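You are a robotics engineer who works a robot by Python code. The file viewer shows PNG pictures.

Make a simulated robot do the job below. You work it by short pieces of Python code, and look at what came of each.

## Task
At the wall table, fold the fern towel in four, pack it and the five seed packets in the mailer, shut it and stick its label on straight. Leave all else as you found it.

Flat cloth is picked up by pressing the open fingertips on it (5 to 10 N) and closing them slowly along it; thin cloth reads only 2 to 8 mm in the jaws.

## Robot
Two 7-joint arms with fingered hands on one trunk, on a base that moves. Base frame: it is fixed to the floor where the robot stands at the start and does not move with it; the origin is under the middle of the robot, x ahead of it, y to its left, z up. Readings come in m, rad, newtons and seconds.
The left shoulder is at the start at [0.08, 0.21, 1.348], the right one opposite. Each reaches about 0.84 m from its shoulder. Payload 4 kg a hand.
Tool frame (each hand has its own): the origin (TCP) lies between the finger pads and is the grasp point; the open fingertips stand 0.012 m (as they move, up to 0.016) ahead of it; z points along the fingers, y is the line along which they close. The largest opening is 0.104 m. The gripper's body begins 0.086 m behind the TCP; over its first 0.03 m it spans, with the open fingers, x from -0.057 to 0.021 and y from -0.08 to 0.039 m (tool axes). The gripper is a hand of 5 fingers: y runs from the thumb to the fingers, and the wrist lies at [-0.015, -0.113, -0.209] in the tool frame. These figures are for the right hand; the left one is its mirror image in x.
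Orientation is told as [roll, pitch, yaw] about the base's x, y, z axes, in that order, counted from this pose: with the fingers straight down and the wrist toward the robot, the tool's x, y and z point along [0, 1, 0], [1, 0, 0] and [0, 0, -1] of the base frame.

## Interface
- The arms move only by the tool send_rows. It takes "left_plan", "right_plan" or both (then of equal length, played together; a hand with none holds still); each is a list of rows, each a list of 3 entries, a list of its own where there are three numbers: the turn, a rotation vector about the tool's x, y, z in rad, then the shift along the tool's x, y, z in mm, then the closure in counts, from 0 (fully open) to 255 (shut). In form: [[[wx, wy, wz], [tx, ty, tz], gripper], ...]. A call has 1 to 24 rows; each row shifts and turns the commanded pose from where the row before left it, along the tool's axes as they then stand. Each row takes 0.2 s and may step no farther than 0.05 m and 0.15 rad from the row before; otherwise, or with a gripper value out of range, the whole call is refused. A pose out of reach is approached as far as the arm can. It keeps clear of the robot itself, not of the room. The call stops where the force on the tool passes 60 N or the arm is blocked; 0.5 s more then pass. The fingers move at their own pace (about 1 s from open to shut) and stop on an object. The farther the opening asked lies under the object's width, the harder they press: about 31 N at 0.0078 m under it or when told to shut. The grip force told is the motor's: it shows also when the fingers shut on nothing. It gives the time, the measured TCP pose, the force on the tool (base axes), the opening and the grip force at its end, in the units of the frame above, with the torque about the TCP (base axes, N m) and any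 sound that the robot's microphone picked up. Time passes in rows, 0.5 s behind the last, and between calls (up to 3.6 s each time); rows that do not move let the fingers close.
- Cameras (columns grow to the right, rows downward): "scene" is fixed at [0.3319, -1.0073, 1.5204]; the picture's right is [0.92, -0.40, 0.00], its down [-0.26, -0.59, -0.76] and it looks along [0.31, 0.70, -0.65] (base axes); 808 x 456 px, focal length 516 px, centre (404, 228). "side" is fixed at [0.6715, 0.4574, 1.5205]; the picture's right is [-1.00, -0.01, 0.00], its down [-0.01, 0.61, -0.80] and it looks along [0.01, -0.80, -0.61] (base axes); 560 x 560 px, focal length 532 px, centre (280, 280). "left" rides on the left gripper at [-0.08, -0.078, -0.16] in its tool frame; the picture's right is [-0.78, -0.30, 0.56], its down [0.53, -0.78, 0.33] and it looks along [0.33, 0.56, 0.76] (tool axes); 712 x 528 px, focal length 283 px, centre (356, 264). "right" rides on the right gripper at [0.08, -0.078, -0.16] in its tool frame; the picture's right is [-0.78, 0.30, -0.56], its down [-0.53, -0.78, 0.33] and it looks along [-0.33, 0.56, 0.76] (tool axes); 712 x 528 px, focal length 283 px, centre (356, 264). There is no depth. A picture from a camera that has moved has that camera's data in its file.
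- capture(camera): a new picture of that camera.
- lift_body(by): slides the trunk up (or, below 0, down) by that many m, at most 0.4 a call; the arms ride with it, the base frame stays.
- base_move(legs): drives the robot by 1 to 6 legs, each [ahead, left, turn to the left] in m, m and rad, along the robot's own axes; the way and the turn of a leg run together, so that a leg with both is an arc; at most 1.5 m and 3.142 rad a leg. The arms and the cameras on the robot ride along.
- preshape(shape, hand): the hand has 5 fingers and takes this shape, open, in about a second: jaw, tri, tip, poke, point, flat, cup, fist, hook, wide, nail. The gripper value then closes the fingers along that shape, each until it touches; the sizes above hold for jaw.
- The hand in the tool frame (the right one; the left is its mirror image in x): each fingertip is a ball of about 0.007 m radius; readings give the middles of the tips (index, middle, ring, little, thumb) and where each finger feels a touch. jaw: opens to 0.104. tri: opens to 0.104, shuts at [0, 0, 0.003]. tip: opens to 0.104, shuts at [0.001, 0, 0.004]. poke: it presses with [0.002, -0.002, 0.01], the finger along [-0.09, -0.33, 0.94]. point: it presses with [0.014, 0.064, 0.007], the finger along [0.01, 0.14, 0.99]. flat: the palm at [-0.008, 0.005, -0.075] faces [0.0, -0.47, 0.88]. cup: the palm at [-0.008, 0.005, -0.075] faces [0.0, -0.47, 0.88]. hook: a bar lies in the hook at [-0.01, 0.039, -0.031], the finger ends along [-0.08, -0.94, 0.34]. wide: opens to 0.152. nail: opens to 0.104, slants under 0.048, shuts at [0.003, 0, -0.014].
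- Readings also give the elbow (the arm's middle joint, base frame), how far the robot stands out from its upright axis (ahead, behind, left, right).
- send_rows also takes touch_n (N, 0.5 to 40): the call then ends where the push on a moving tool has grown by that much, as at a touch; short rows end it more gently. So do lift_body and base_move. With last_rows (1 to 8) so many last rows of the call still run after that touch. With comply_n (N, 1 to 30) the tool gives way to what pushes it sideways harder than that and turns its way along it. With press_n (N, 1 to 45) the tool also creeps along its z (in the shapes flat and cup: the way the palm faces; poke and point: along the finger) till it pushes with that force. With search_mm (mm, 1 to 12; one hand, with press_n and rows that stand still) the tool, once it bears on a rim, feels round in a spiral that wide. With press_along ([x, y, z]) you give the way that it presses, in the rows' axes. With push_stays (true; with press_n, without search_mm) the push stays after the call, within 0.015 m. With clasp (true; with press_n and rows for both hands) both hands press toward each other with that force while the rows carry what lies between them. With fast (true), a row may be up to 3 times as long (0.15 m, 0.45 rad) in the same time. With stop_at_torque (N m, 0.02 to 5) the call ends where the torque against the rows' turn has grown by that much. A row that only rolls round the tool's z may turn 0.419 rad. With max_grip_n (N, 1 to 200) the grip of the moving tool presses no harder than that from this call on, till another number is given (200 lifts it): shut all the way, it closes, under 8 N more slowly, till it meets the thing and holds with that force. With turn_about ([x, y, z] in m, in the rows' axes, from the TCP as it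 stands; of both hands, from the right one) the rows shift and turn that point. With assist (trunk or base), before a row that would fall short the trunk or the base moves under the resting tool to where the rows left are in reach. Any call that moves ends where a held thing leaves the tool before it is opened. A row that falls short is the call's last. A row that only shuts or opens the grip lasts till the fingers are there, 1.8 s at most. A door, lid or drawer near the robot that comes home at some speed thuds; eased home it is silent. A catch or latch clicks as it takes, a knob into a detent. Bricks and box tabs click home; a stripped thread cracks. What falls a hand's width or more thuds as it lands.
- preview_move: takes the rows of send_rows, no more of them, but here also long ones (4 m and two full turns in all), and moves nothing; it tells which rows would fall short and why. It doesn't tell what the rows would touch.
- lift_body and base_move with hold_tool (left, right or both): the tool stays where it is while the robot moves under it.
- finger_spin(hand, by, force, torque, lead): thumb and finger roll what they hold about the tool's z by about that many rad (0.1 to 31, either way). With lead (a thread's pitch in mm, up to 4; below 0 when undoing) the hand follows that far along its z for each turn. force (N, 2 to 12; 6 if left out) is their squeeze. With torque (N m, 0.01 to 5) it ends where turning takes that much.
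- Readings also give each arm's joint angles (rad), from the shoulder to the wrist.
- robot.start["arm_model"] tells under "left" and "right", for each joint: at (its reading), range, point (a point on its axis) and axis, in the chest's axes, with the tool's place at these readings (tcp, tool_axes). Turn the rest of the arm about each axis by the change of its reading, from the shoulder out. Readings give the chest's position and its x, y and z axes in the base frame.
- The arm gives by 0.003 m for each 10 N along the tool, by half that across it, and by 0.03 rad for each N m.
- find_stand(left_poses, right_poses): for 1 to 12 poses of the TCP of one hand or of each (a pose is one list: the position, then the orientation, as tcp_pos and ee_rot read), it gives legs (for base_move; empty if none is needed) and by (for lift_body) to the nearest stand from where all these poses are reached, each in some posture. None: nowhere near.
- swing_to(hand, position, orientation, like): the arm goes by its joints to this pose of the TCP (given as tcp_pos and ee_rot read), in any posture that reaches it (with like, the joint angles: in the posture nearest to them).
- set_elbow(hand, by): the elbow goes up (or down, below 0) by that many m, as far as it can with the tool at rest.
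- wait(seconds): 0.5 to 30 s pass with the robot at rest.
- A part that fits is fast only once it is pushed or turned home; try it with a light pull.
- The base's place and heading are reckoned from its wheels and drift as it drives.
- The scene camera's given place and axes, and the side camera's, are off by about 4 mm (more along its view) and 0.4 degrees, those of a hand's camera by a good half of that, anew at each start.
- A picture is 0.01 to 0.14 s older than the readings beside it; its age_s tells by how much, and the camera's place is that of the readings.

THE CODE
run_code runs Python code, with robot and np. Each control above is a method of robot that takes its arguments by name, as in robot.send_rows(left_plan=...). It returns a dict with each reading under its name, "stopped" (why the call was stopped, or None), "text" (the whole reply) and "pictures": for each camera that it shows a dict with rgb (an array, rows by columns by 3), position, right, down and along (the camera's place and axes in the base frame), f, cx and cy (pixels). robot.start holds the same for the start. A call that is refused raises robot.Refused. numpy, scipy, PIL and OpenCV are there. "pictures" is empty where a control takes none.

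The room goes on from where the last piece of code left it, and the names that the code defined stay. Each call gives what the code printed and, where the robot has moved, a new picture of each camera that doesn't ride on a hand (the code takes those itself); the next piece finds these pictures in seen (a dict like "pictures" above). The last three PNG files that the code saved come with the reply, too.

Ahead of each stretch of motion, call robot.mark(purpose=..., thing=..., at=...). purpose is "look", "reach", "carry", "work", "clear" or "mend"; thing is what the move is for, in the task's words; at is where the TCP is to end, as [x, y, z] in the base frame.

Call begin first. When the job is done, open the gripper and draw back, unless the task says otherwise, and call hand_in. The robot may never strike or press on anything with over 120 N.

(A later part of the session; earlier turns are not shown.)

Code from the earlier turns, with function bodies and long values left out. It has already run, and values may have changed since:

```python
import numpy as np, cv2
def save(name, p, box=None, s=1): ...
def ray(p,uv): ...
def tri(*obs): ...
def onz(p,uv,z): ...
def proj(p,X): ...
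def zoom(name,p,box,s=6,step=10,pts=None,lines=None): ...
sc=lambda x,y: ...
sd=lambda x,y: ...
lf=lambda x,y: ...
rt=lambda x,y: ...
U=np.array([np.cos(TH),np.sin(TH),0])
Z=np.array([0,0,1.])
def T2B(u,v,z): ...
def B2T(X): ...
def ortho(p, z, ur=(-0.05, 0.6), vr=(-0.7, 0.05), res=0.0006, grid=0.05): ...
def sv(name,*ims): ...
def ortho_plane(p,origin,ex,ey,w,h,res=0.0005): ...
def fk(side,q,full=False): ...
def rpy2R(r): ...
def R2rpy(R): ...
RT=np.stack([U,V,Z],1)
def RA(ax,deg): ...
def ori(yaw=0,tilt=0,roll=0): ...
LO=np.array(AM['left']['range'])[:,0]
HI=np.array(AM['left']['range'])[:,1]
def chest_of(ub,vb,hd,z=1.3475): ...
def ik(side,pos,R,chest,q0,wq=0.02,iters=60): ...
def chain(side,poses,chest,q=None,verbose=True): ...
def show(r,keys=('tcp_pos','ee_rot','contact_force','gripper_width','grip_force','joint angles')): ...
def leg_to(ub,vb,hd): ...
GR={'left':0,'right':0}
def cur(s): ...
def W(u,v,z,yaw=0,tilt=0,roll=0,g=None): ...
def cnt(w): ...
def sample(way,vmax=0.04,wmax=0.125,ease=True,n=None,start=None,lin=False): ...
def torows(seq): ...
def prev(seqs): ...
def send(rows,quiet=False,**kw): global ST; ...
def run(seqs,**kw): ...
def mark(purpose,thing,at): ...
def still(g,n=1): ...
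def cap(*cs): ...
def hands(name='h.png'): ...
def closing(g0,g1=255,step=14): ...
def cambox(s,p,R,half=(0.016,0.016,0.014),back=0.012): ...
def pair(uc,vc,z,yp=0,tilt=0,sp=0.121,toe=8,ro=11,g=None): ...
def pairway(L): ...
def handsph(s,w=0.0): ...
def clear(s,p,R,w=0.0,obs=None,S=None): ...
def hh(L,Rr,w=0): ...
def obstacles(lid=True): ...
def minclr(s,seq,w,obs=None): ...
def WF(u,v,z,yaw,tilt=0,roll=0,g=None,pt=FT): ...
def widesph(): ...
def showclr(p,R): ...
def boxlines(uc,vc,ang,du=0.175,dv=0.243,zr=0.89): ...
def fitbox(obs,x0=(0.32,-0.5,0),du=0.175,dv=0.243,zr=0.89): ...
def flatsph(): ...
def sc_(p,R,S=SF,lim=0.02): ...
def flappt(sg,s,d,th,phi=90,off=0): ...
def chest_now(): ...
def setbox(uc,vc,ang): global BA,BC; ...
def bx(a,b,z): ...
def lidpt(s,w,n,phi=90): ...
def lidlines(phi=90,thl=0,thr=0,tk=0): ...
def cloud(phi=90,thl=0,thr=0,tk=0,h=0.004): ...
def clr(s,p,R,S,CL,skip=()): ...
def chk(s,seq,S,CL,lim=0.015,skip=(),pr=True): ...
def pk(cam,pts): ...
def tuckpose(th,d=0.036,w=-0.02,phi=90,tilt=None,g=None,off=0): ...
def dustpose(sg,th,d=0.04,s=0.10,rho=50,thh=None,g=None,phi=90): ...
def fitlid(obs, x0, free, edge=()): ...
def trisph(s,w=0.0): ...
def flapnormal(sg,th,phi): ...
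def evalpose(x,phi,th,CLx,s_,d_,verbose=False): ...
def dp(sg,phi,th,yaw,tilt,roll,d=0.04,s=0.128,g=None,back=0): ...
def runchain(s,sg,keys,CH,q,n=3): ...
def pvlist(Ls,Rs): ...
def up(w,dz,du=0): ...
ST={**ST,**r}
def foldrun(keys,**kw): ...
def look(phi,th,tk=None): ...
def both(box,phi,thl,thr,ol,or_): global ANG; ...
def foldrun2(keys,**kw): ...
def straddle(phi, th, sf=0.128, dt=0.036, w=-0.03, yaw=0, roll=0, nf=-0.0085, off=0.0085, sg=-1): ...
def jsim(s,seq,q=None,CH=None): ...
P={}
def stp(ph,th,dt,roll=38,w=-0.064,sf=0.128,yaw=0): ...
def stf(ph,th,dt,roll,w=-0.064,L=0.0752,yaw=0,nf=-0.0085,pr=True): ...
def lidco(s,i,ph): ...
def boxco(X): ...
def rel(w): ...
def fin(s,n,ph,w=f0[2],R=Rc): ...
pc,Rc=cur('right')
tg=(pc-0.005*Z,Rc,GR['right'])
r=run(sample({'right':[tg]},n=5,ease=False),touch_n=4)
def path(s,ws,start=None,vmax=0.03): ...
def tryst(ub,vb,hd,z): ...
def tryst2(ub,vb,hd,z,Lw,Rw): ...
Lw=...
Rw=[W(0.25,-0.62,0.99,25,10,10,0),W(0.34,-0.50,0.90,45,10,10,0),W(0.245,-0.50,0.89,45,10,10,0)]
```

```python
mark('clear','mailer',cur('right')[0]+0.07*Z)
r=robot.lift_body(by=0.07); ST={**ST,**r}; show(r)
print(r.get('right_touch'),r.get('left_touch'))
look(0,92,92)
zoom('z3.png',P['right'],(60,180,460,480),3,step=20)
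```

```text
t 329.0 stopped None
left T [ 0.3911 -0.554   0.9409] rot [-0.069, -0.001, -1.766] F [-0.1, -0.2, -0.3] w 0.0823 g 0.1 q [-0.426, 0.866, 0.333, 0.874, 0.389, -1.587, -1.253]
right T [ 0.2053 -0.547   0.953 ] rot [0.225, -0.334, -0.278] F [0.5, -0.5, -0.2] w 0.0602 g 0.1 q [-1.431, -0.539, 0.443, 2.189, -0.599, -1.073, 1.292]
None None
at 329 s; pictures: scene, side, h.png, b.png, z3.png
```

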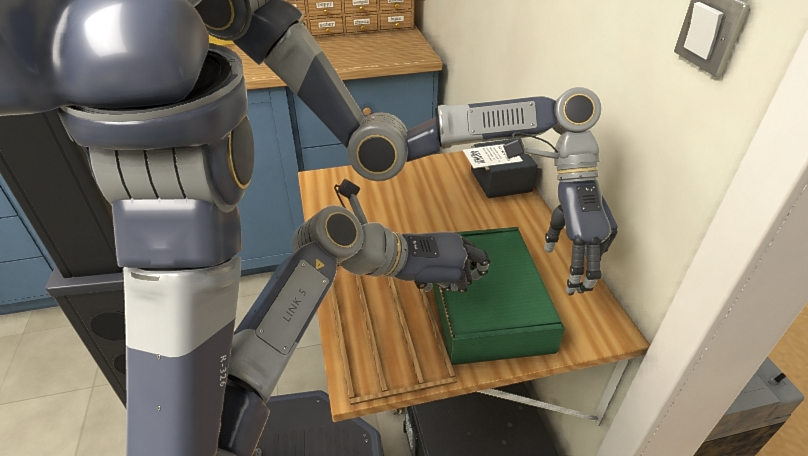

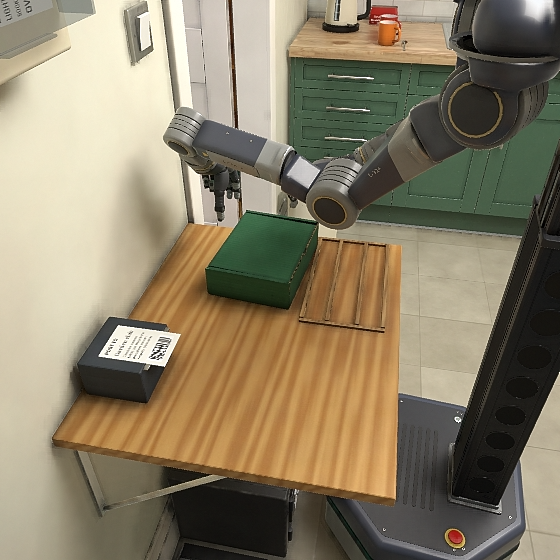

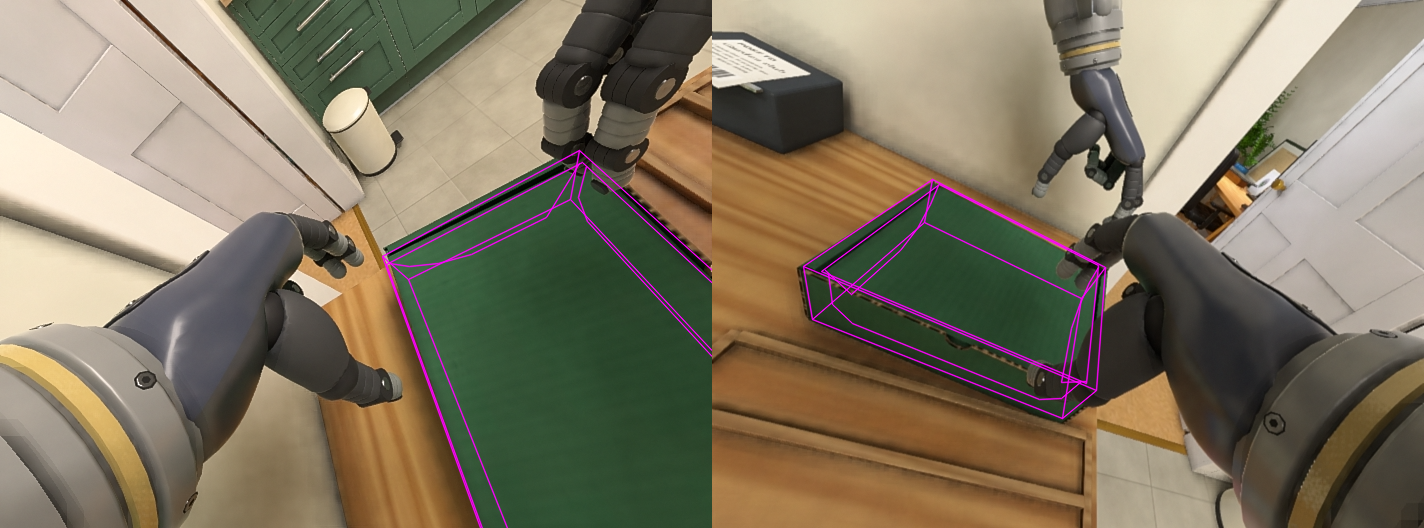

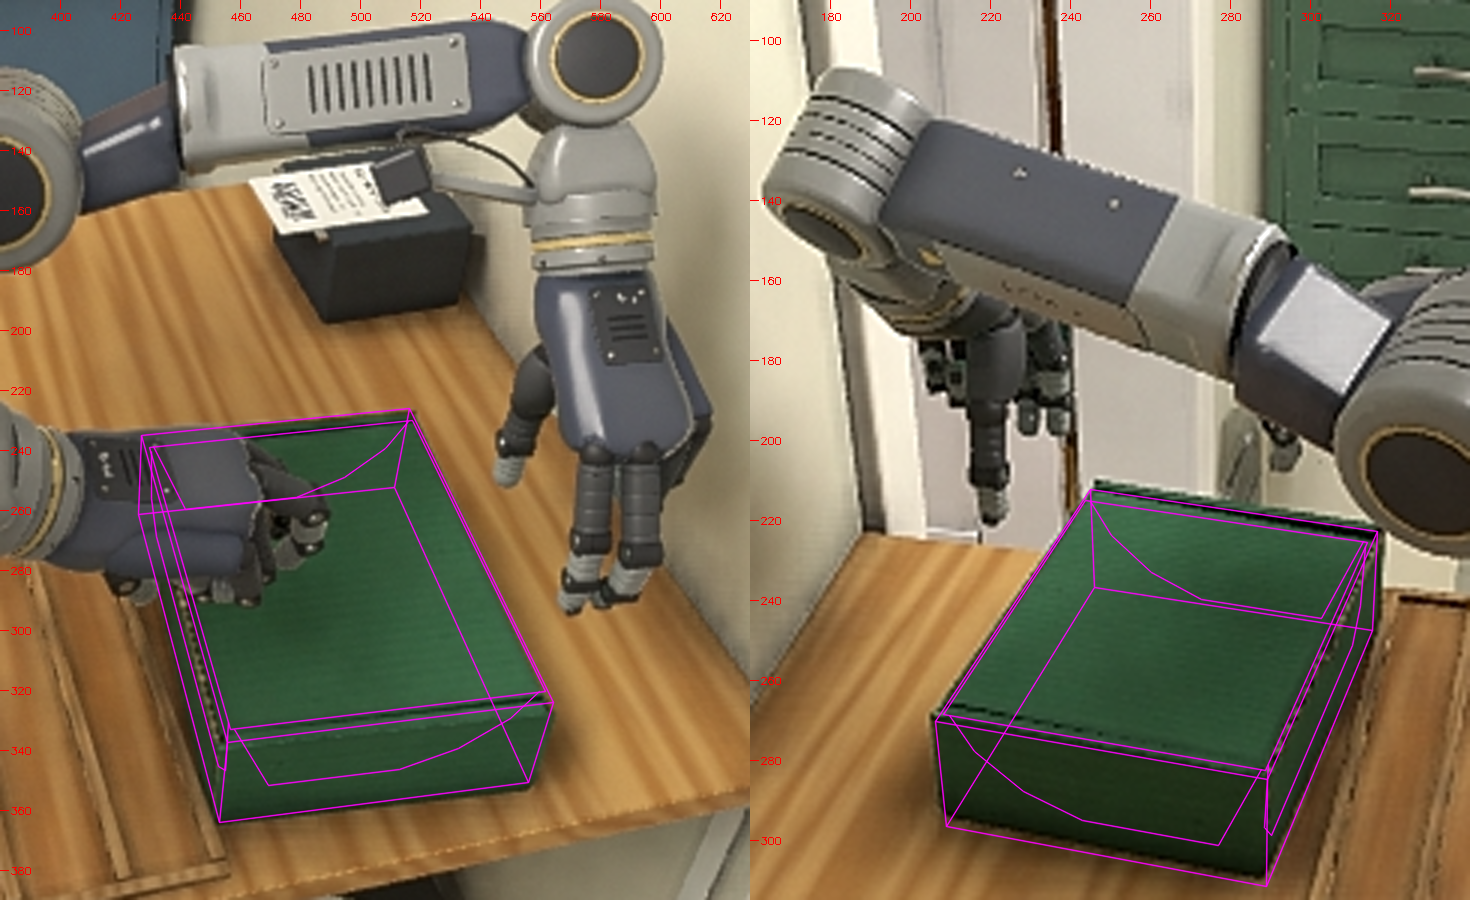

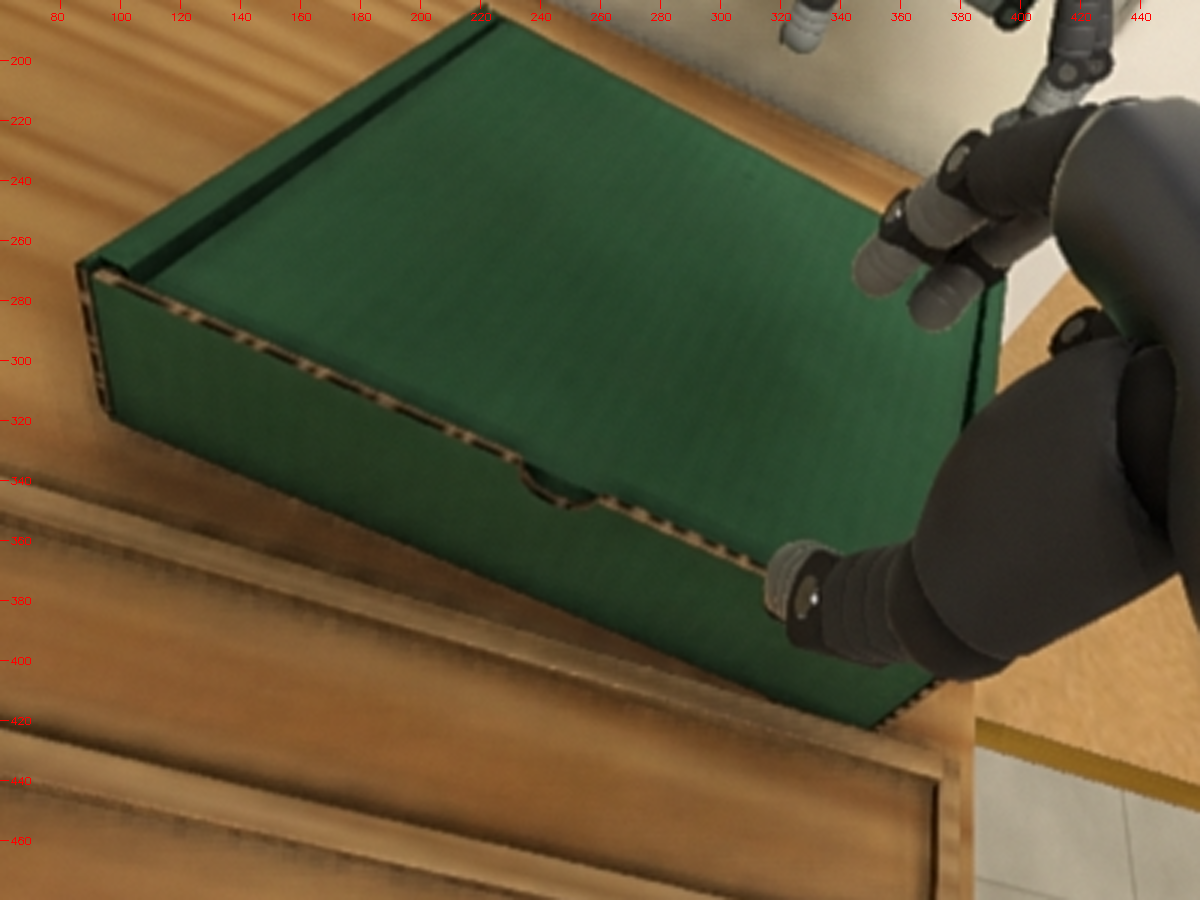

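```python
leg=leg_to(-0.29,-0.447,-5); print(leg)
mark('reach','label',cur('left')[0]-0.14*U)
r=robot.base_move(legs=[leg]); ST={**ST,**r}; show(r); print(np.round(B2T(chest_now()[0]),3),r['robot x, y, heading'])
g25=cnt(0.028)
Ls=[W(0.255,-0.42,0.97,-62,10,-2,cnt(0.06)),W(0.28,-0.25,0.96,-20,40,0,cnt(0.04)),W(0.315,-0.15,0.915,0,59,0,g25)]
sq=sample({'left':Ls},vmax=0.045,wmax=0.14)
CLc=cloud(0,92,92,92)
for x in sq['left']:
    w_=0.104*(1-x[2]/255); S=trisph('left',w_)
    c=clr('left',x[0],x[1],S,CLc); h_=hh(x,cur('right'),0.06)
    zmin=((x[0]+S[:,:3]@x[1].T)[:,2]-S[:,3]).min()
    print(np.round(B2T(x[0]),3),{k:v for k,v in c.items() if v[0]<0.04},h_,round(zmin,3))
t_=prev(sq); print(jsim('left',sq['left']))
```

```text
[-0.13913891081892277, -0.0019055833444342448, 0.001219295192873282]
t 331.0 stopped None
left T [ 0.243  -0.5442  0.9417] rot [-0.069, -0.001, -1.766] F [0.0, -0.5, 1.0] w 0.0823 g 0.1 q [-0.426, 0.866, 0.333, 0.874, 0.389, -1.587, -1.253]
right T [ 0.0566 -0.5381  0.9543] rot [0.225, -0.334, -0.276] F [-1.1, 0.1, 0.0] w 0.0602 g 0.0 q [-1.431, -0.539, 0.443, 2.19, -0.599, -1.073, 1.292]
[-0.296 -0.453  1.299] [0.1424, -0.3424, -0.266]
[ 0.243 -0.544  0.942] {} 0.12 0.93
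[ 0.244 -0.529  0.946] {} 0.123 0.936
[ 0.247 -0.499  0.956] {} 0.133 0.943
[ 0.25  -0.47   0.963] {} 0.145 0.949
[ 0.253 -0.442  0.968] {} 0.159 0.953
[ 0.255 -0.416  0.97 ] {} 0.176 0.953
[ 0.258 -0.391  0.97 ] {} 0.195 0.951
[ 0.261 -0.368  0.969] {} 0.211 0.949
[ 0.264 -0.345  0.968] {} 0.213 0.946
[ 0.267 -0.323  0.967] {} 0.216 0.943
[ 0.27  -0.301  0.965] {} 0.22 0.94
[ 0.274 -0.278  0.963] {} 0.227 0.937
[ 0.279 -0.255  0.961] {} 0.236 0.933
[ 0.285 -0.23   0.956] {} 0.249 0.928
[ 0.293 -0.205  0.945] {} 0.256 0.918
[ 0.303 -0.179  0.932] {} 0.264 0.904
[ 0.311 -0.159  0.92 ] {} 0.272 0.884
[ 0.315 -0.15   0.915] {} 0.277 0.871
preview 17 rows: every row is in reach
('e0.000 m0.40', array([-0.22,  0.13,  0.82,  1.16,  2.16, -0.63, -2.31]), array([-0.18, -0.27,  1.  ]), array([ 0.08, -0.13,  0.93]))
at 331 s; pictures: scene, side
```

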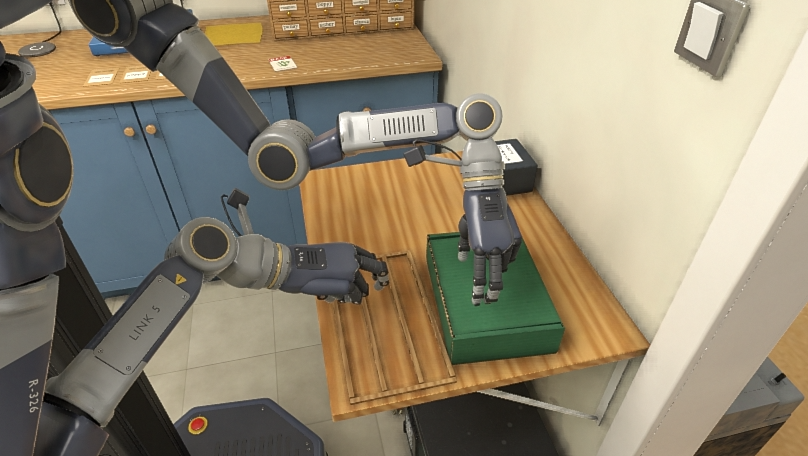

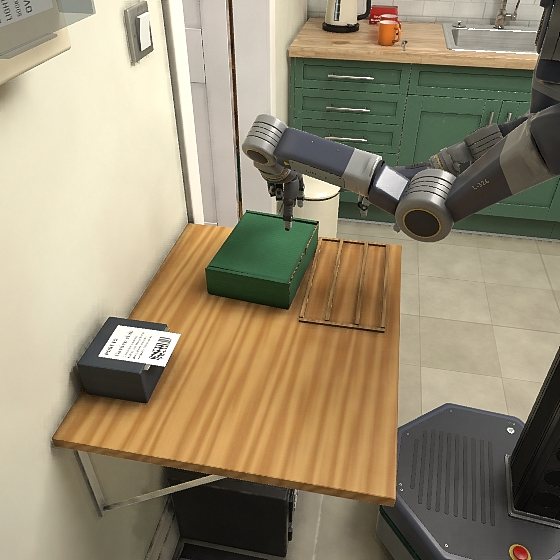

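```python
chain=Ls+[W(0.386,-0.15,0.897,0,60,0,0),W(0.405,-0.15,0.98,0,45,0,0),W(0.32,-0.33,0.99,-3,50,0,0),W(0.28,-0.44,0.97,-5,56,0,0)]
print(pvlist(chain,None)[0][:500])
sq2=sample({'left':chain+[W(0.262,-0.497,0.94,-5,58,0,0),W(0.252,-0.497,0.913,-5,60,0,0)]},vmax=0.04)
q=np.array(ST['left_joint angles'])
for i,x in enumerate(sq2['left']):
    q,e,m,pts=ik('left',x[0],x[1],chest_now(),q,iters=12)
    if i%4==0 or i==len(sq2['left'])-1: print(np.round(B2T(x[0]),3),np.round(q,2),round(e,3),np.round(B2T(pts[3]),2))
cap('scene','side')
sv('z1.png',zoom(None,P['side'],(70,305,190,410),7,step=10),zoom(None,P['scene'],(250,30,320,90),12,step=10)[:735] if False else cv2.resize(zoom(None,P['scene'],(250,30,320,90),12,step=10),(857,735)))
```

```text
every row is in reach
[ 0.243 -0.544  0.942] [-0.42  0.87  0.32  0.85  0.4  -1.58 -1.25] 0.0 [-0.01 -0.36  1.09]
[ 0.251 -0.454  0.967] [-0.31  0.64  0.39  1.3   0.48 -1.6  -1.07] 0.0 [-0.05 -0.32  1.05]
[ 0.261 -0.365  0.969] [-0.22  0.4   0.49  1.56  0.62 -1.4  -0.98] 0.0 [-0.11 -0.29  1.02]
[ 0.273 -0.287  0.964] [-0.21  0.14  0.61  1.65  0.89 -0.97 -1.05] 0.0 [-0.18 -0.27  1.  ]
[ 0.294 -0.187  0.94 ] [-0.19  0.02  0.67  1.43  1.72 -0.53 -1.78] 0.0 [-0.21 -0.26  1.  ]
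[ 0.352 -0.15   0.903] [-0.13  0.29  0.85  0.97  2.07 -0.72 -2.38] 0.0 [-0.13 -0.28  1.01]
[ 0.405 -0.15   0.978] [-0.01  0.43  0.59  1.22  1.   -0.48 -1.27] 0.0 [-0.09 -0.27  1.02]
[ 0.353 -0.255  0.989] [-0.41  0.19  0.64  1.5   0.67 -0.25 -0.79] 0.0 [-0.17 -0.28  1.  ]
[ 0.295 -0.397  0.981] [-1.68  0.34  1.7   1.54 -0.32  0.09 -0.02] 0.0 [-0.24 -0.35  1.02]
[ 0.256 -0.497  0.926] [-1.67  0.61  1.84  1.19 -0.45  0.58 -0.19] 0.0 [-0.25 -0.42  1.06]
[ 0.252 -0.497  0.913] [-1.66  0.6   1.85  1.13 -0.46  0.65 -0.18] 0.0 [-0.25 -0.42  1.05]
at 331 s; pictures: scene, side, z1.png
```

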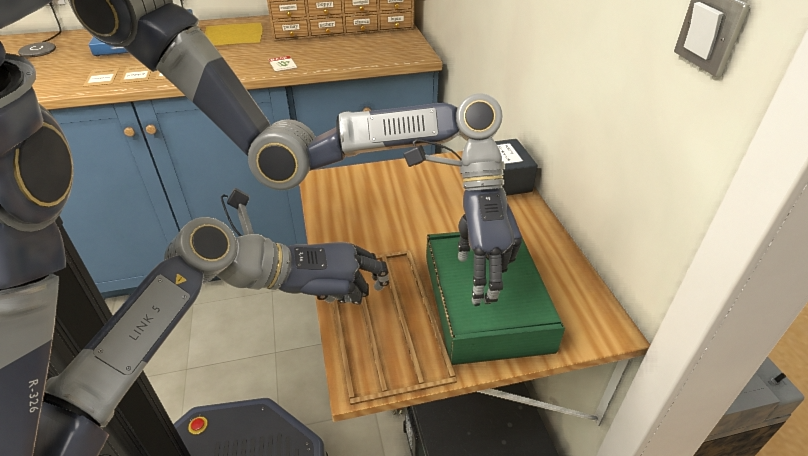

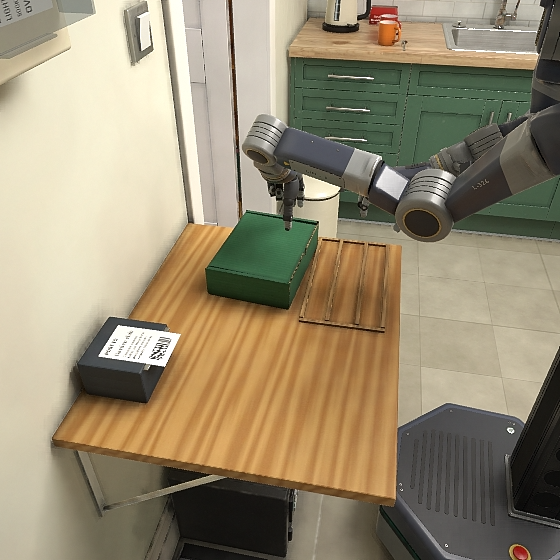

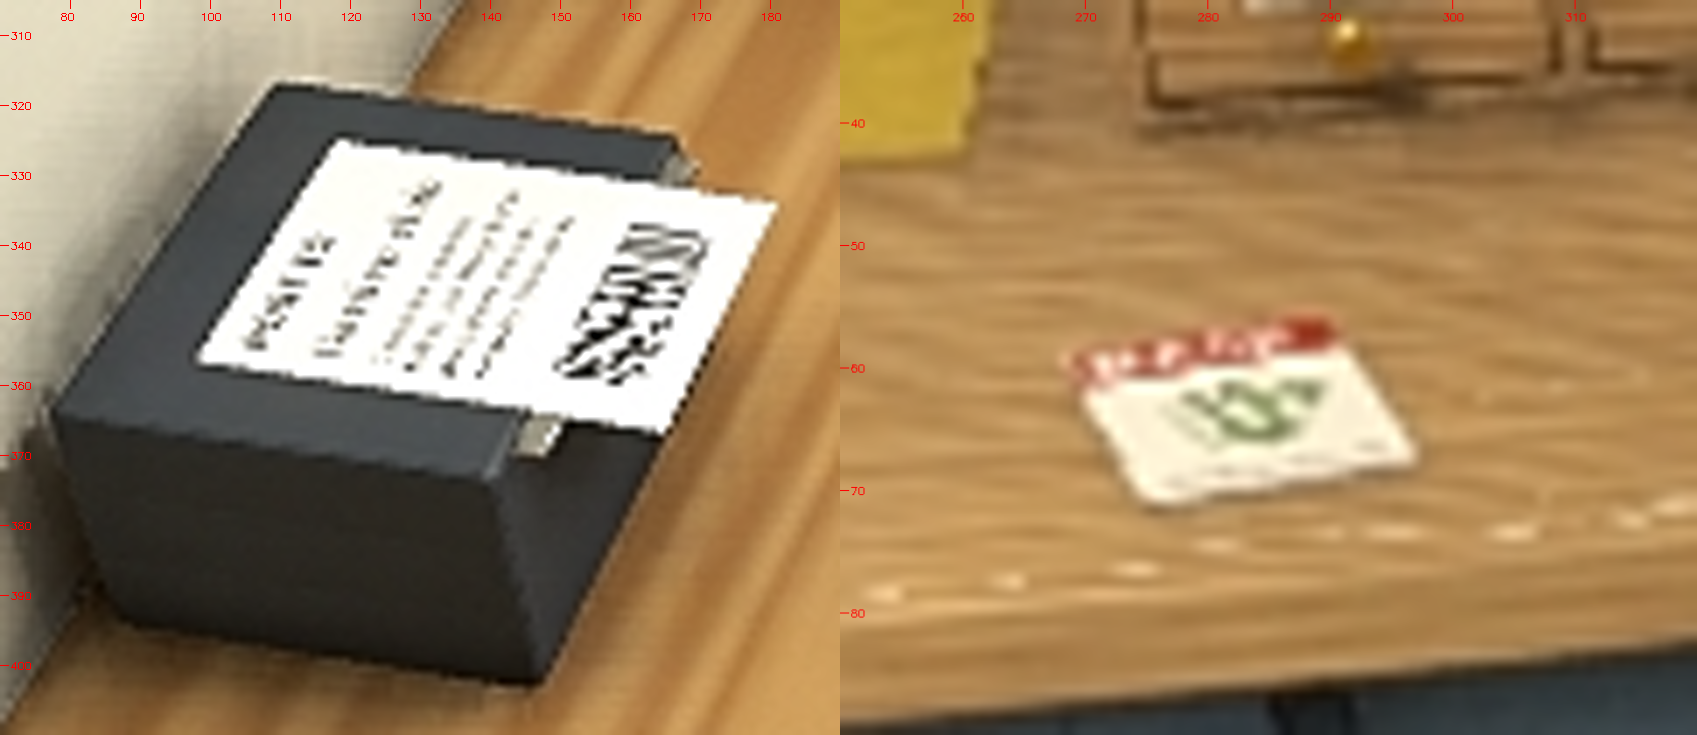

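```python
mark('reach','label',Ls[-1][0])
r=run(sq); print(r['left_fingertips'],np.round(B2T(r['left_elbow']),3))
cap('left','side','scene','right')
LB=[[T2B(0.373,-0.111,0.896),T2B(0.49,-0.111,0.896),T2B(0.49,-0.189,0.896),T2B(0.373,-0.189,0.896),T2B(0.373,-0.111,0.896)]]
zoom('h.png',P['left'],(0,0,712,528),2,lines=LB,step=40)
zoom('z1.png',P['side'],(70,290,270,420),6,step=10,lines=LB)
```

```text
t 335.4 stopped None
left T [ 0.311  -0.1497  0.9142] rot [-0.008, -1.027, -0.176] F [0.5, 0.1, 1.0] w 0.0288 g 0.1 q [-0.321, 0.129, 0.937, 1.175, 2.129, -0.646, -2.288]
right T [ 0.057  -0.5362  0.9547] rot [0.225, -0.334, -0.276] F [0.0, -0.1, -0.3] w 0.0602 g 0.0 q [-1.431, -0.539, 0.445, 2.189, -0.597, -1.072, 1.29]
[[-0.0093, 0.0212, 0.0039], [0.0092, 0.0216, 0.0034], [0.0247, -0.0075, -0.0552], [0.0362, -0.0083, -0.0621], [-0.0005, -0.0217, 0.0031]] [-0.183 -0.274  1.001]
at 335 s; pictures: scene, side, h.png, z1.png
```

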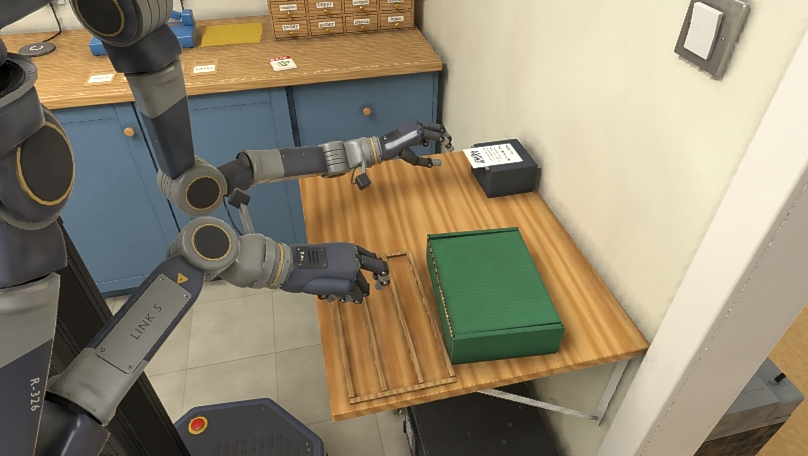

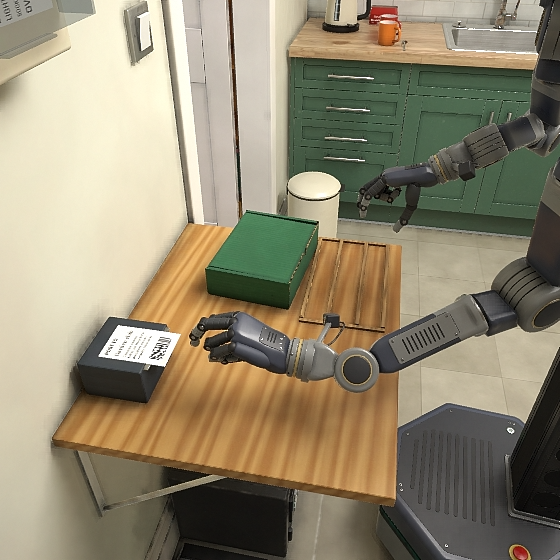

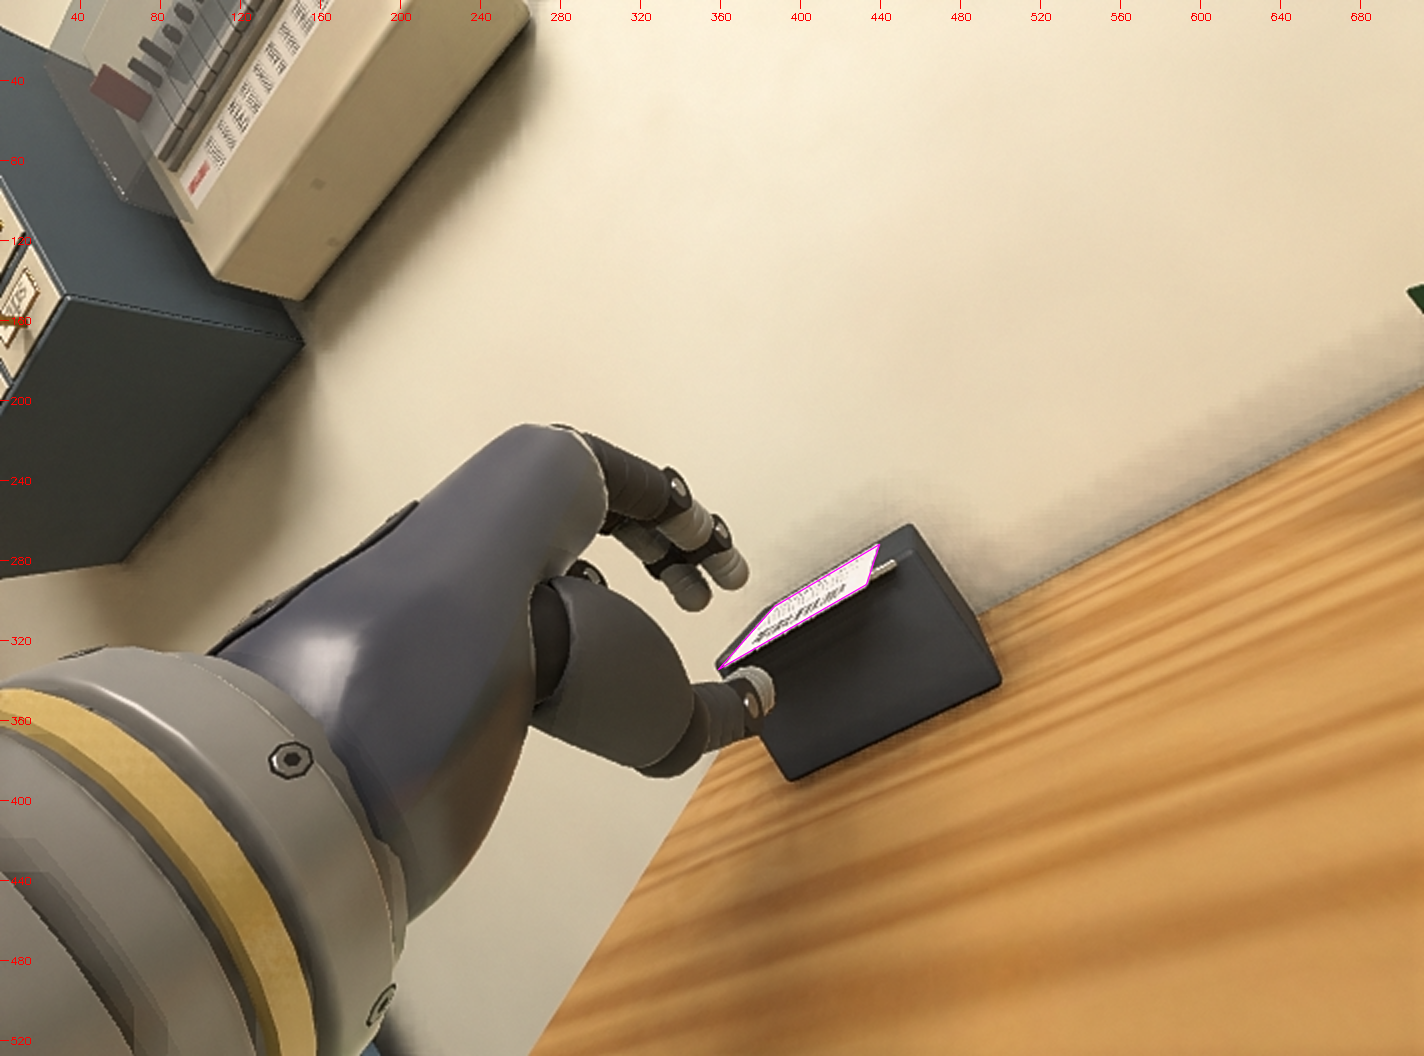

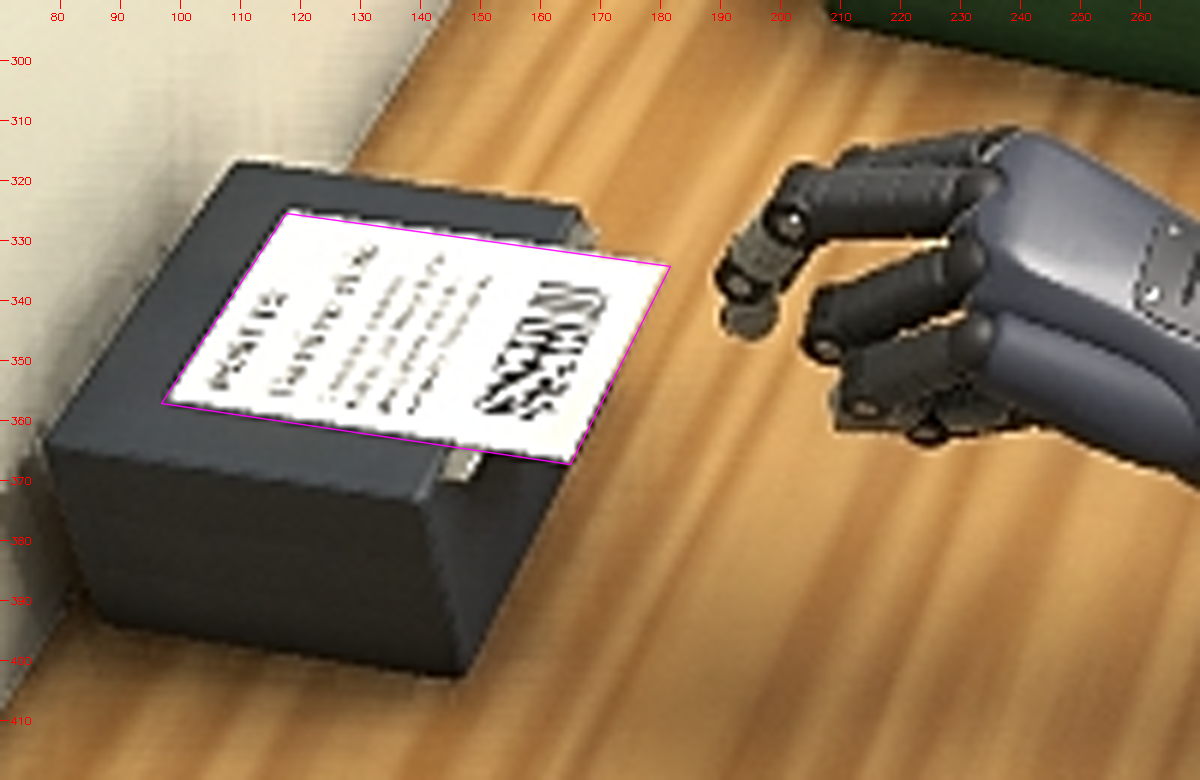

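```python
p,R=cur('left'); tips=[p+R@np.array(t) for t in ST['left_fingertips']]
sv('z1.png',zoom(None,P['left'],(330,255,470,365),9,step=10,pts=tips))
sv('z2.png',zoom(None,P['scene'],(405,125,545,200),10,step=10,pts=tips))
sv('z3.png',zoom(None,P['side'],(90,305,230,380),10,step=10,pts=tips))
```

```text
at 335 s; pictures: z1.png, z2.png, z3.png
```

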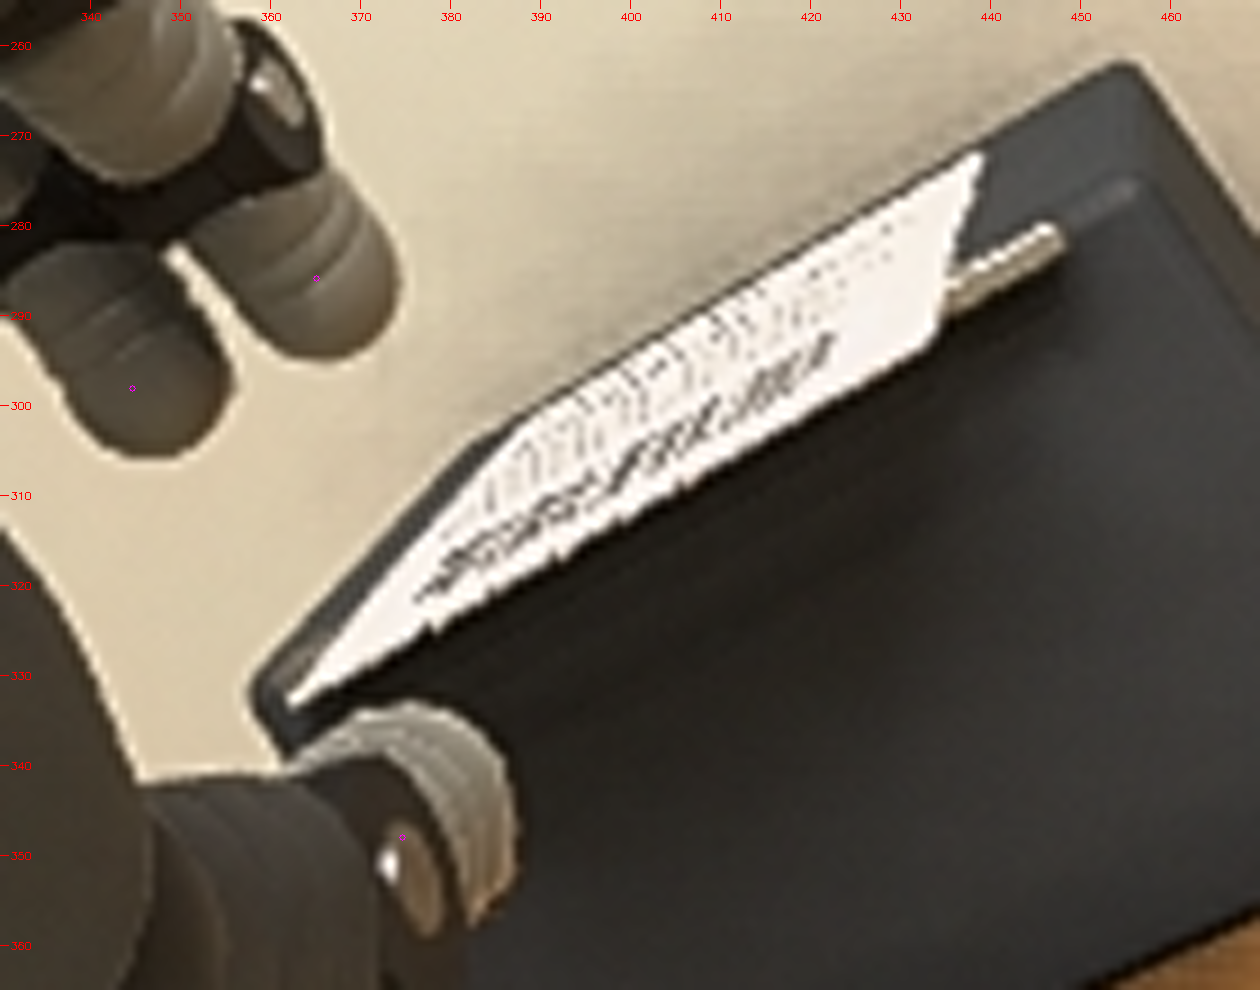

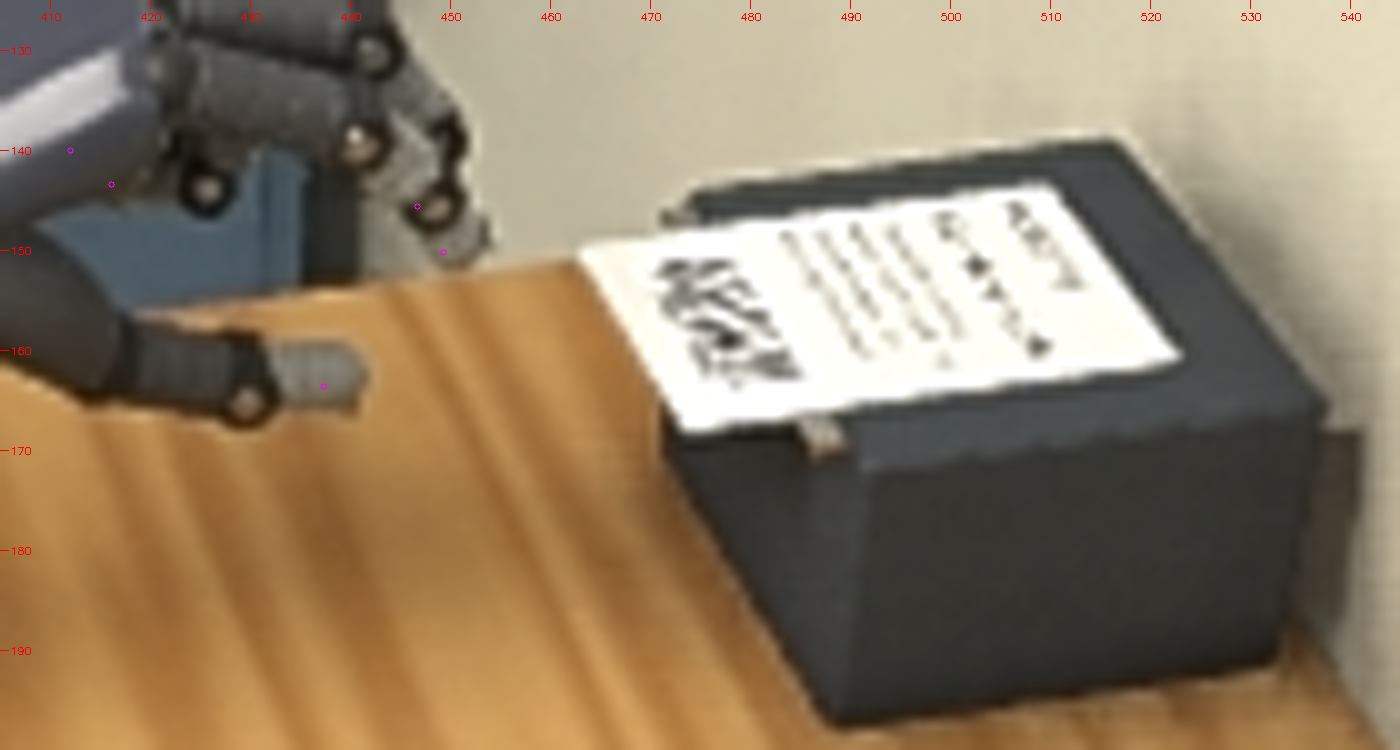

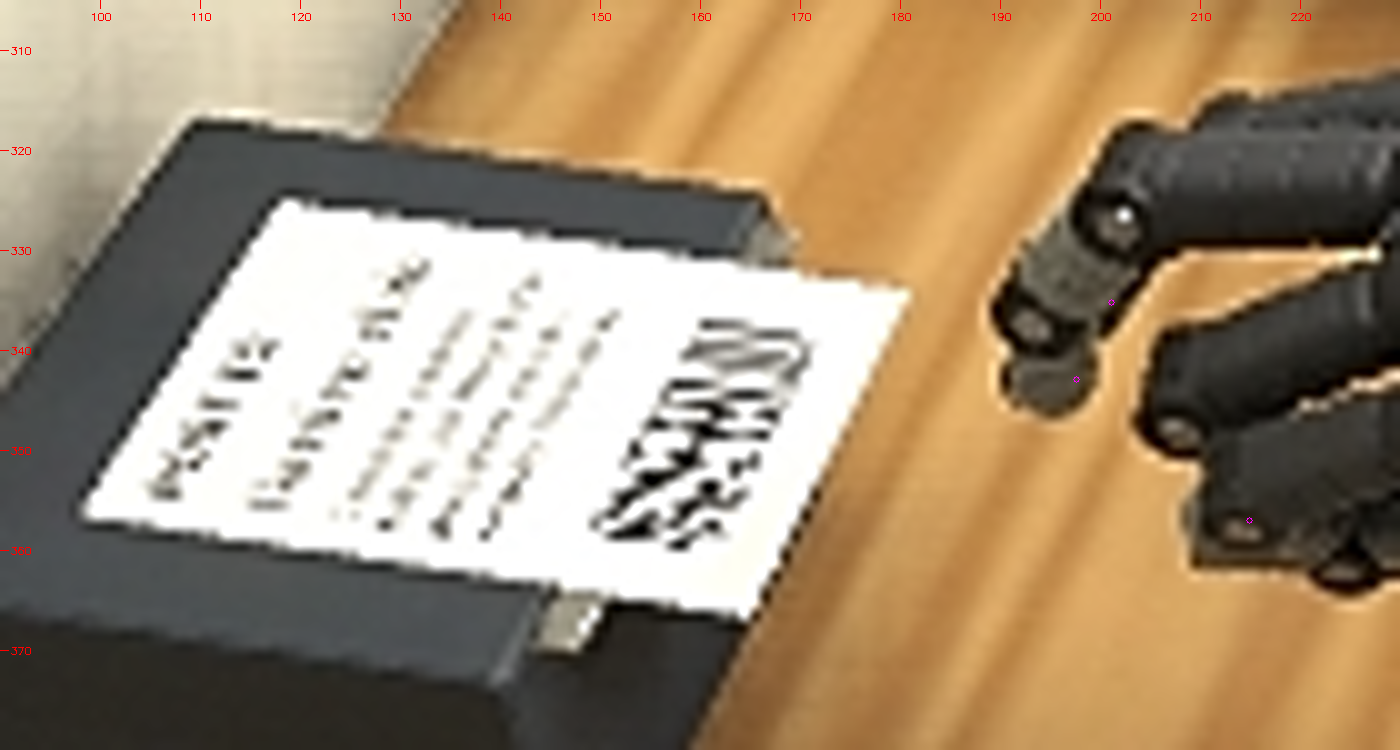

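```python
cs={'NL':dict(left=(361.5,333.7),side=(165,367),scene=(462.7,149.7)),'NR':dict(left=(433.8,292.7),side=(181,334),scene=(473.3,168.3)),
    'FL':dict(left=(387.5,302),side=(97.8,356.7),scene=(509.7,143.2)),'FR':dict(left=(439.3,271.7),side=(118,324.8),scene=(523.3,160.5))}
off={'side':np.array([2.7,-0.3]),'scene':np.array([-1.5,1.0]),'left':np.array([-0.8,1.0])}
for k,d in cs.items():
    X,e=tri(*[(P[c],np.array(uv)+off[c]) for c,uv in d.items()]); X0,e0=tri(*[(P[c],np.array(uv)) for c,uv in d.items()]); print(k,np.round(B2T(X),4),e,np.round(B2T(X0),4),e0)
```

```text
NL [ 0.3698 -0.1138  0.8955] [0.0, 0.1, 0.1] [ 0.3739 -0.1123  0.8957] [0.8, 0.4, 0.9]
NR [ 0.3692 -0.19    0.8956] [1.3, 1.4, 1.0] [ 0.3734 -0.1891  0.8957] [0.6, 1.0, 0.6]
FL [ 0.4844 -0.1129  0.8967] [0.3, 0.2, 0.3] [ 0.4887 -0.112   0.8971] [0.8, 0.5, 0.7]
FR [ 0.4848 -0.1895  0.8971] [1.5, 1.3, 0.6] [ 0.4891 -0.1889  0.8974] [1.0, 0.3, 0.9]
at 335 s; pictures: none, as the robot has not moved
```

```python
G1=W(0.352,-0.1517,0.9005,0,61,0,g25); G2=W(0.385,-0.1517,0.8982,0,62,0,cnt(0.022))
sq=sample({'left':[G1,G2]},vmax=0.018)
t_=prev(sq); assert t_.startswith('every row')
mark('reach','label',G2[0])
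r=run(sq); print(r['left_fingertips'],r.get('left_touch'))
cap('left','side','scene')
p,R=cur('left'); tips=[p+R@np.array(t) for t in ST['left_fingertips']]
sv('z1.png',zoom(None,P['left'],(290,230,490,380),6,step=10))
sv('z2.png',zoom(None,P['scene'],(425,120,545,200),10,step=10))
sv('z3.png',zoom(None,P['side'],(90,305,230,380),9,step=10))
```

```text
preview 6 rows: every row is in reach
t 337.3 stopped None
left T [ 0.3867 -0.1512  0.8976] rot [0.01, -1.085, -0.188] F [-0.2, -0.4, -0.5] w 0.0193 g 0.0 q [-0.059, 0.456, 0.937, 0.75, 1.988, -0.836, -2.505]
right T [ 0.0571 -0.5363  0.9548] rot [0.225, -0.334, -0.276] F [0.2, 0.0, 0.0] w 0.0602 g 0.1 q [-1.431, -0.539, 0.443, 2.189, -0.599, -1.073, 1.292]
[[-0.0087, 0.018, 0.0042], [0.0091, 0.0176, 0.0037], [0.0247, -0.0075, -0.0552], [0.0362, -0.0083, -0.0621], [0.0011, -0.0187, 0.0033]] None
at 337 s; pictures: scene, side, z1.png, z2.png, z3.png
```

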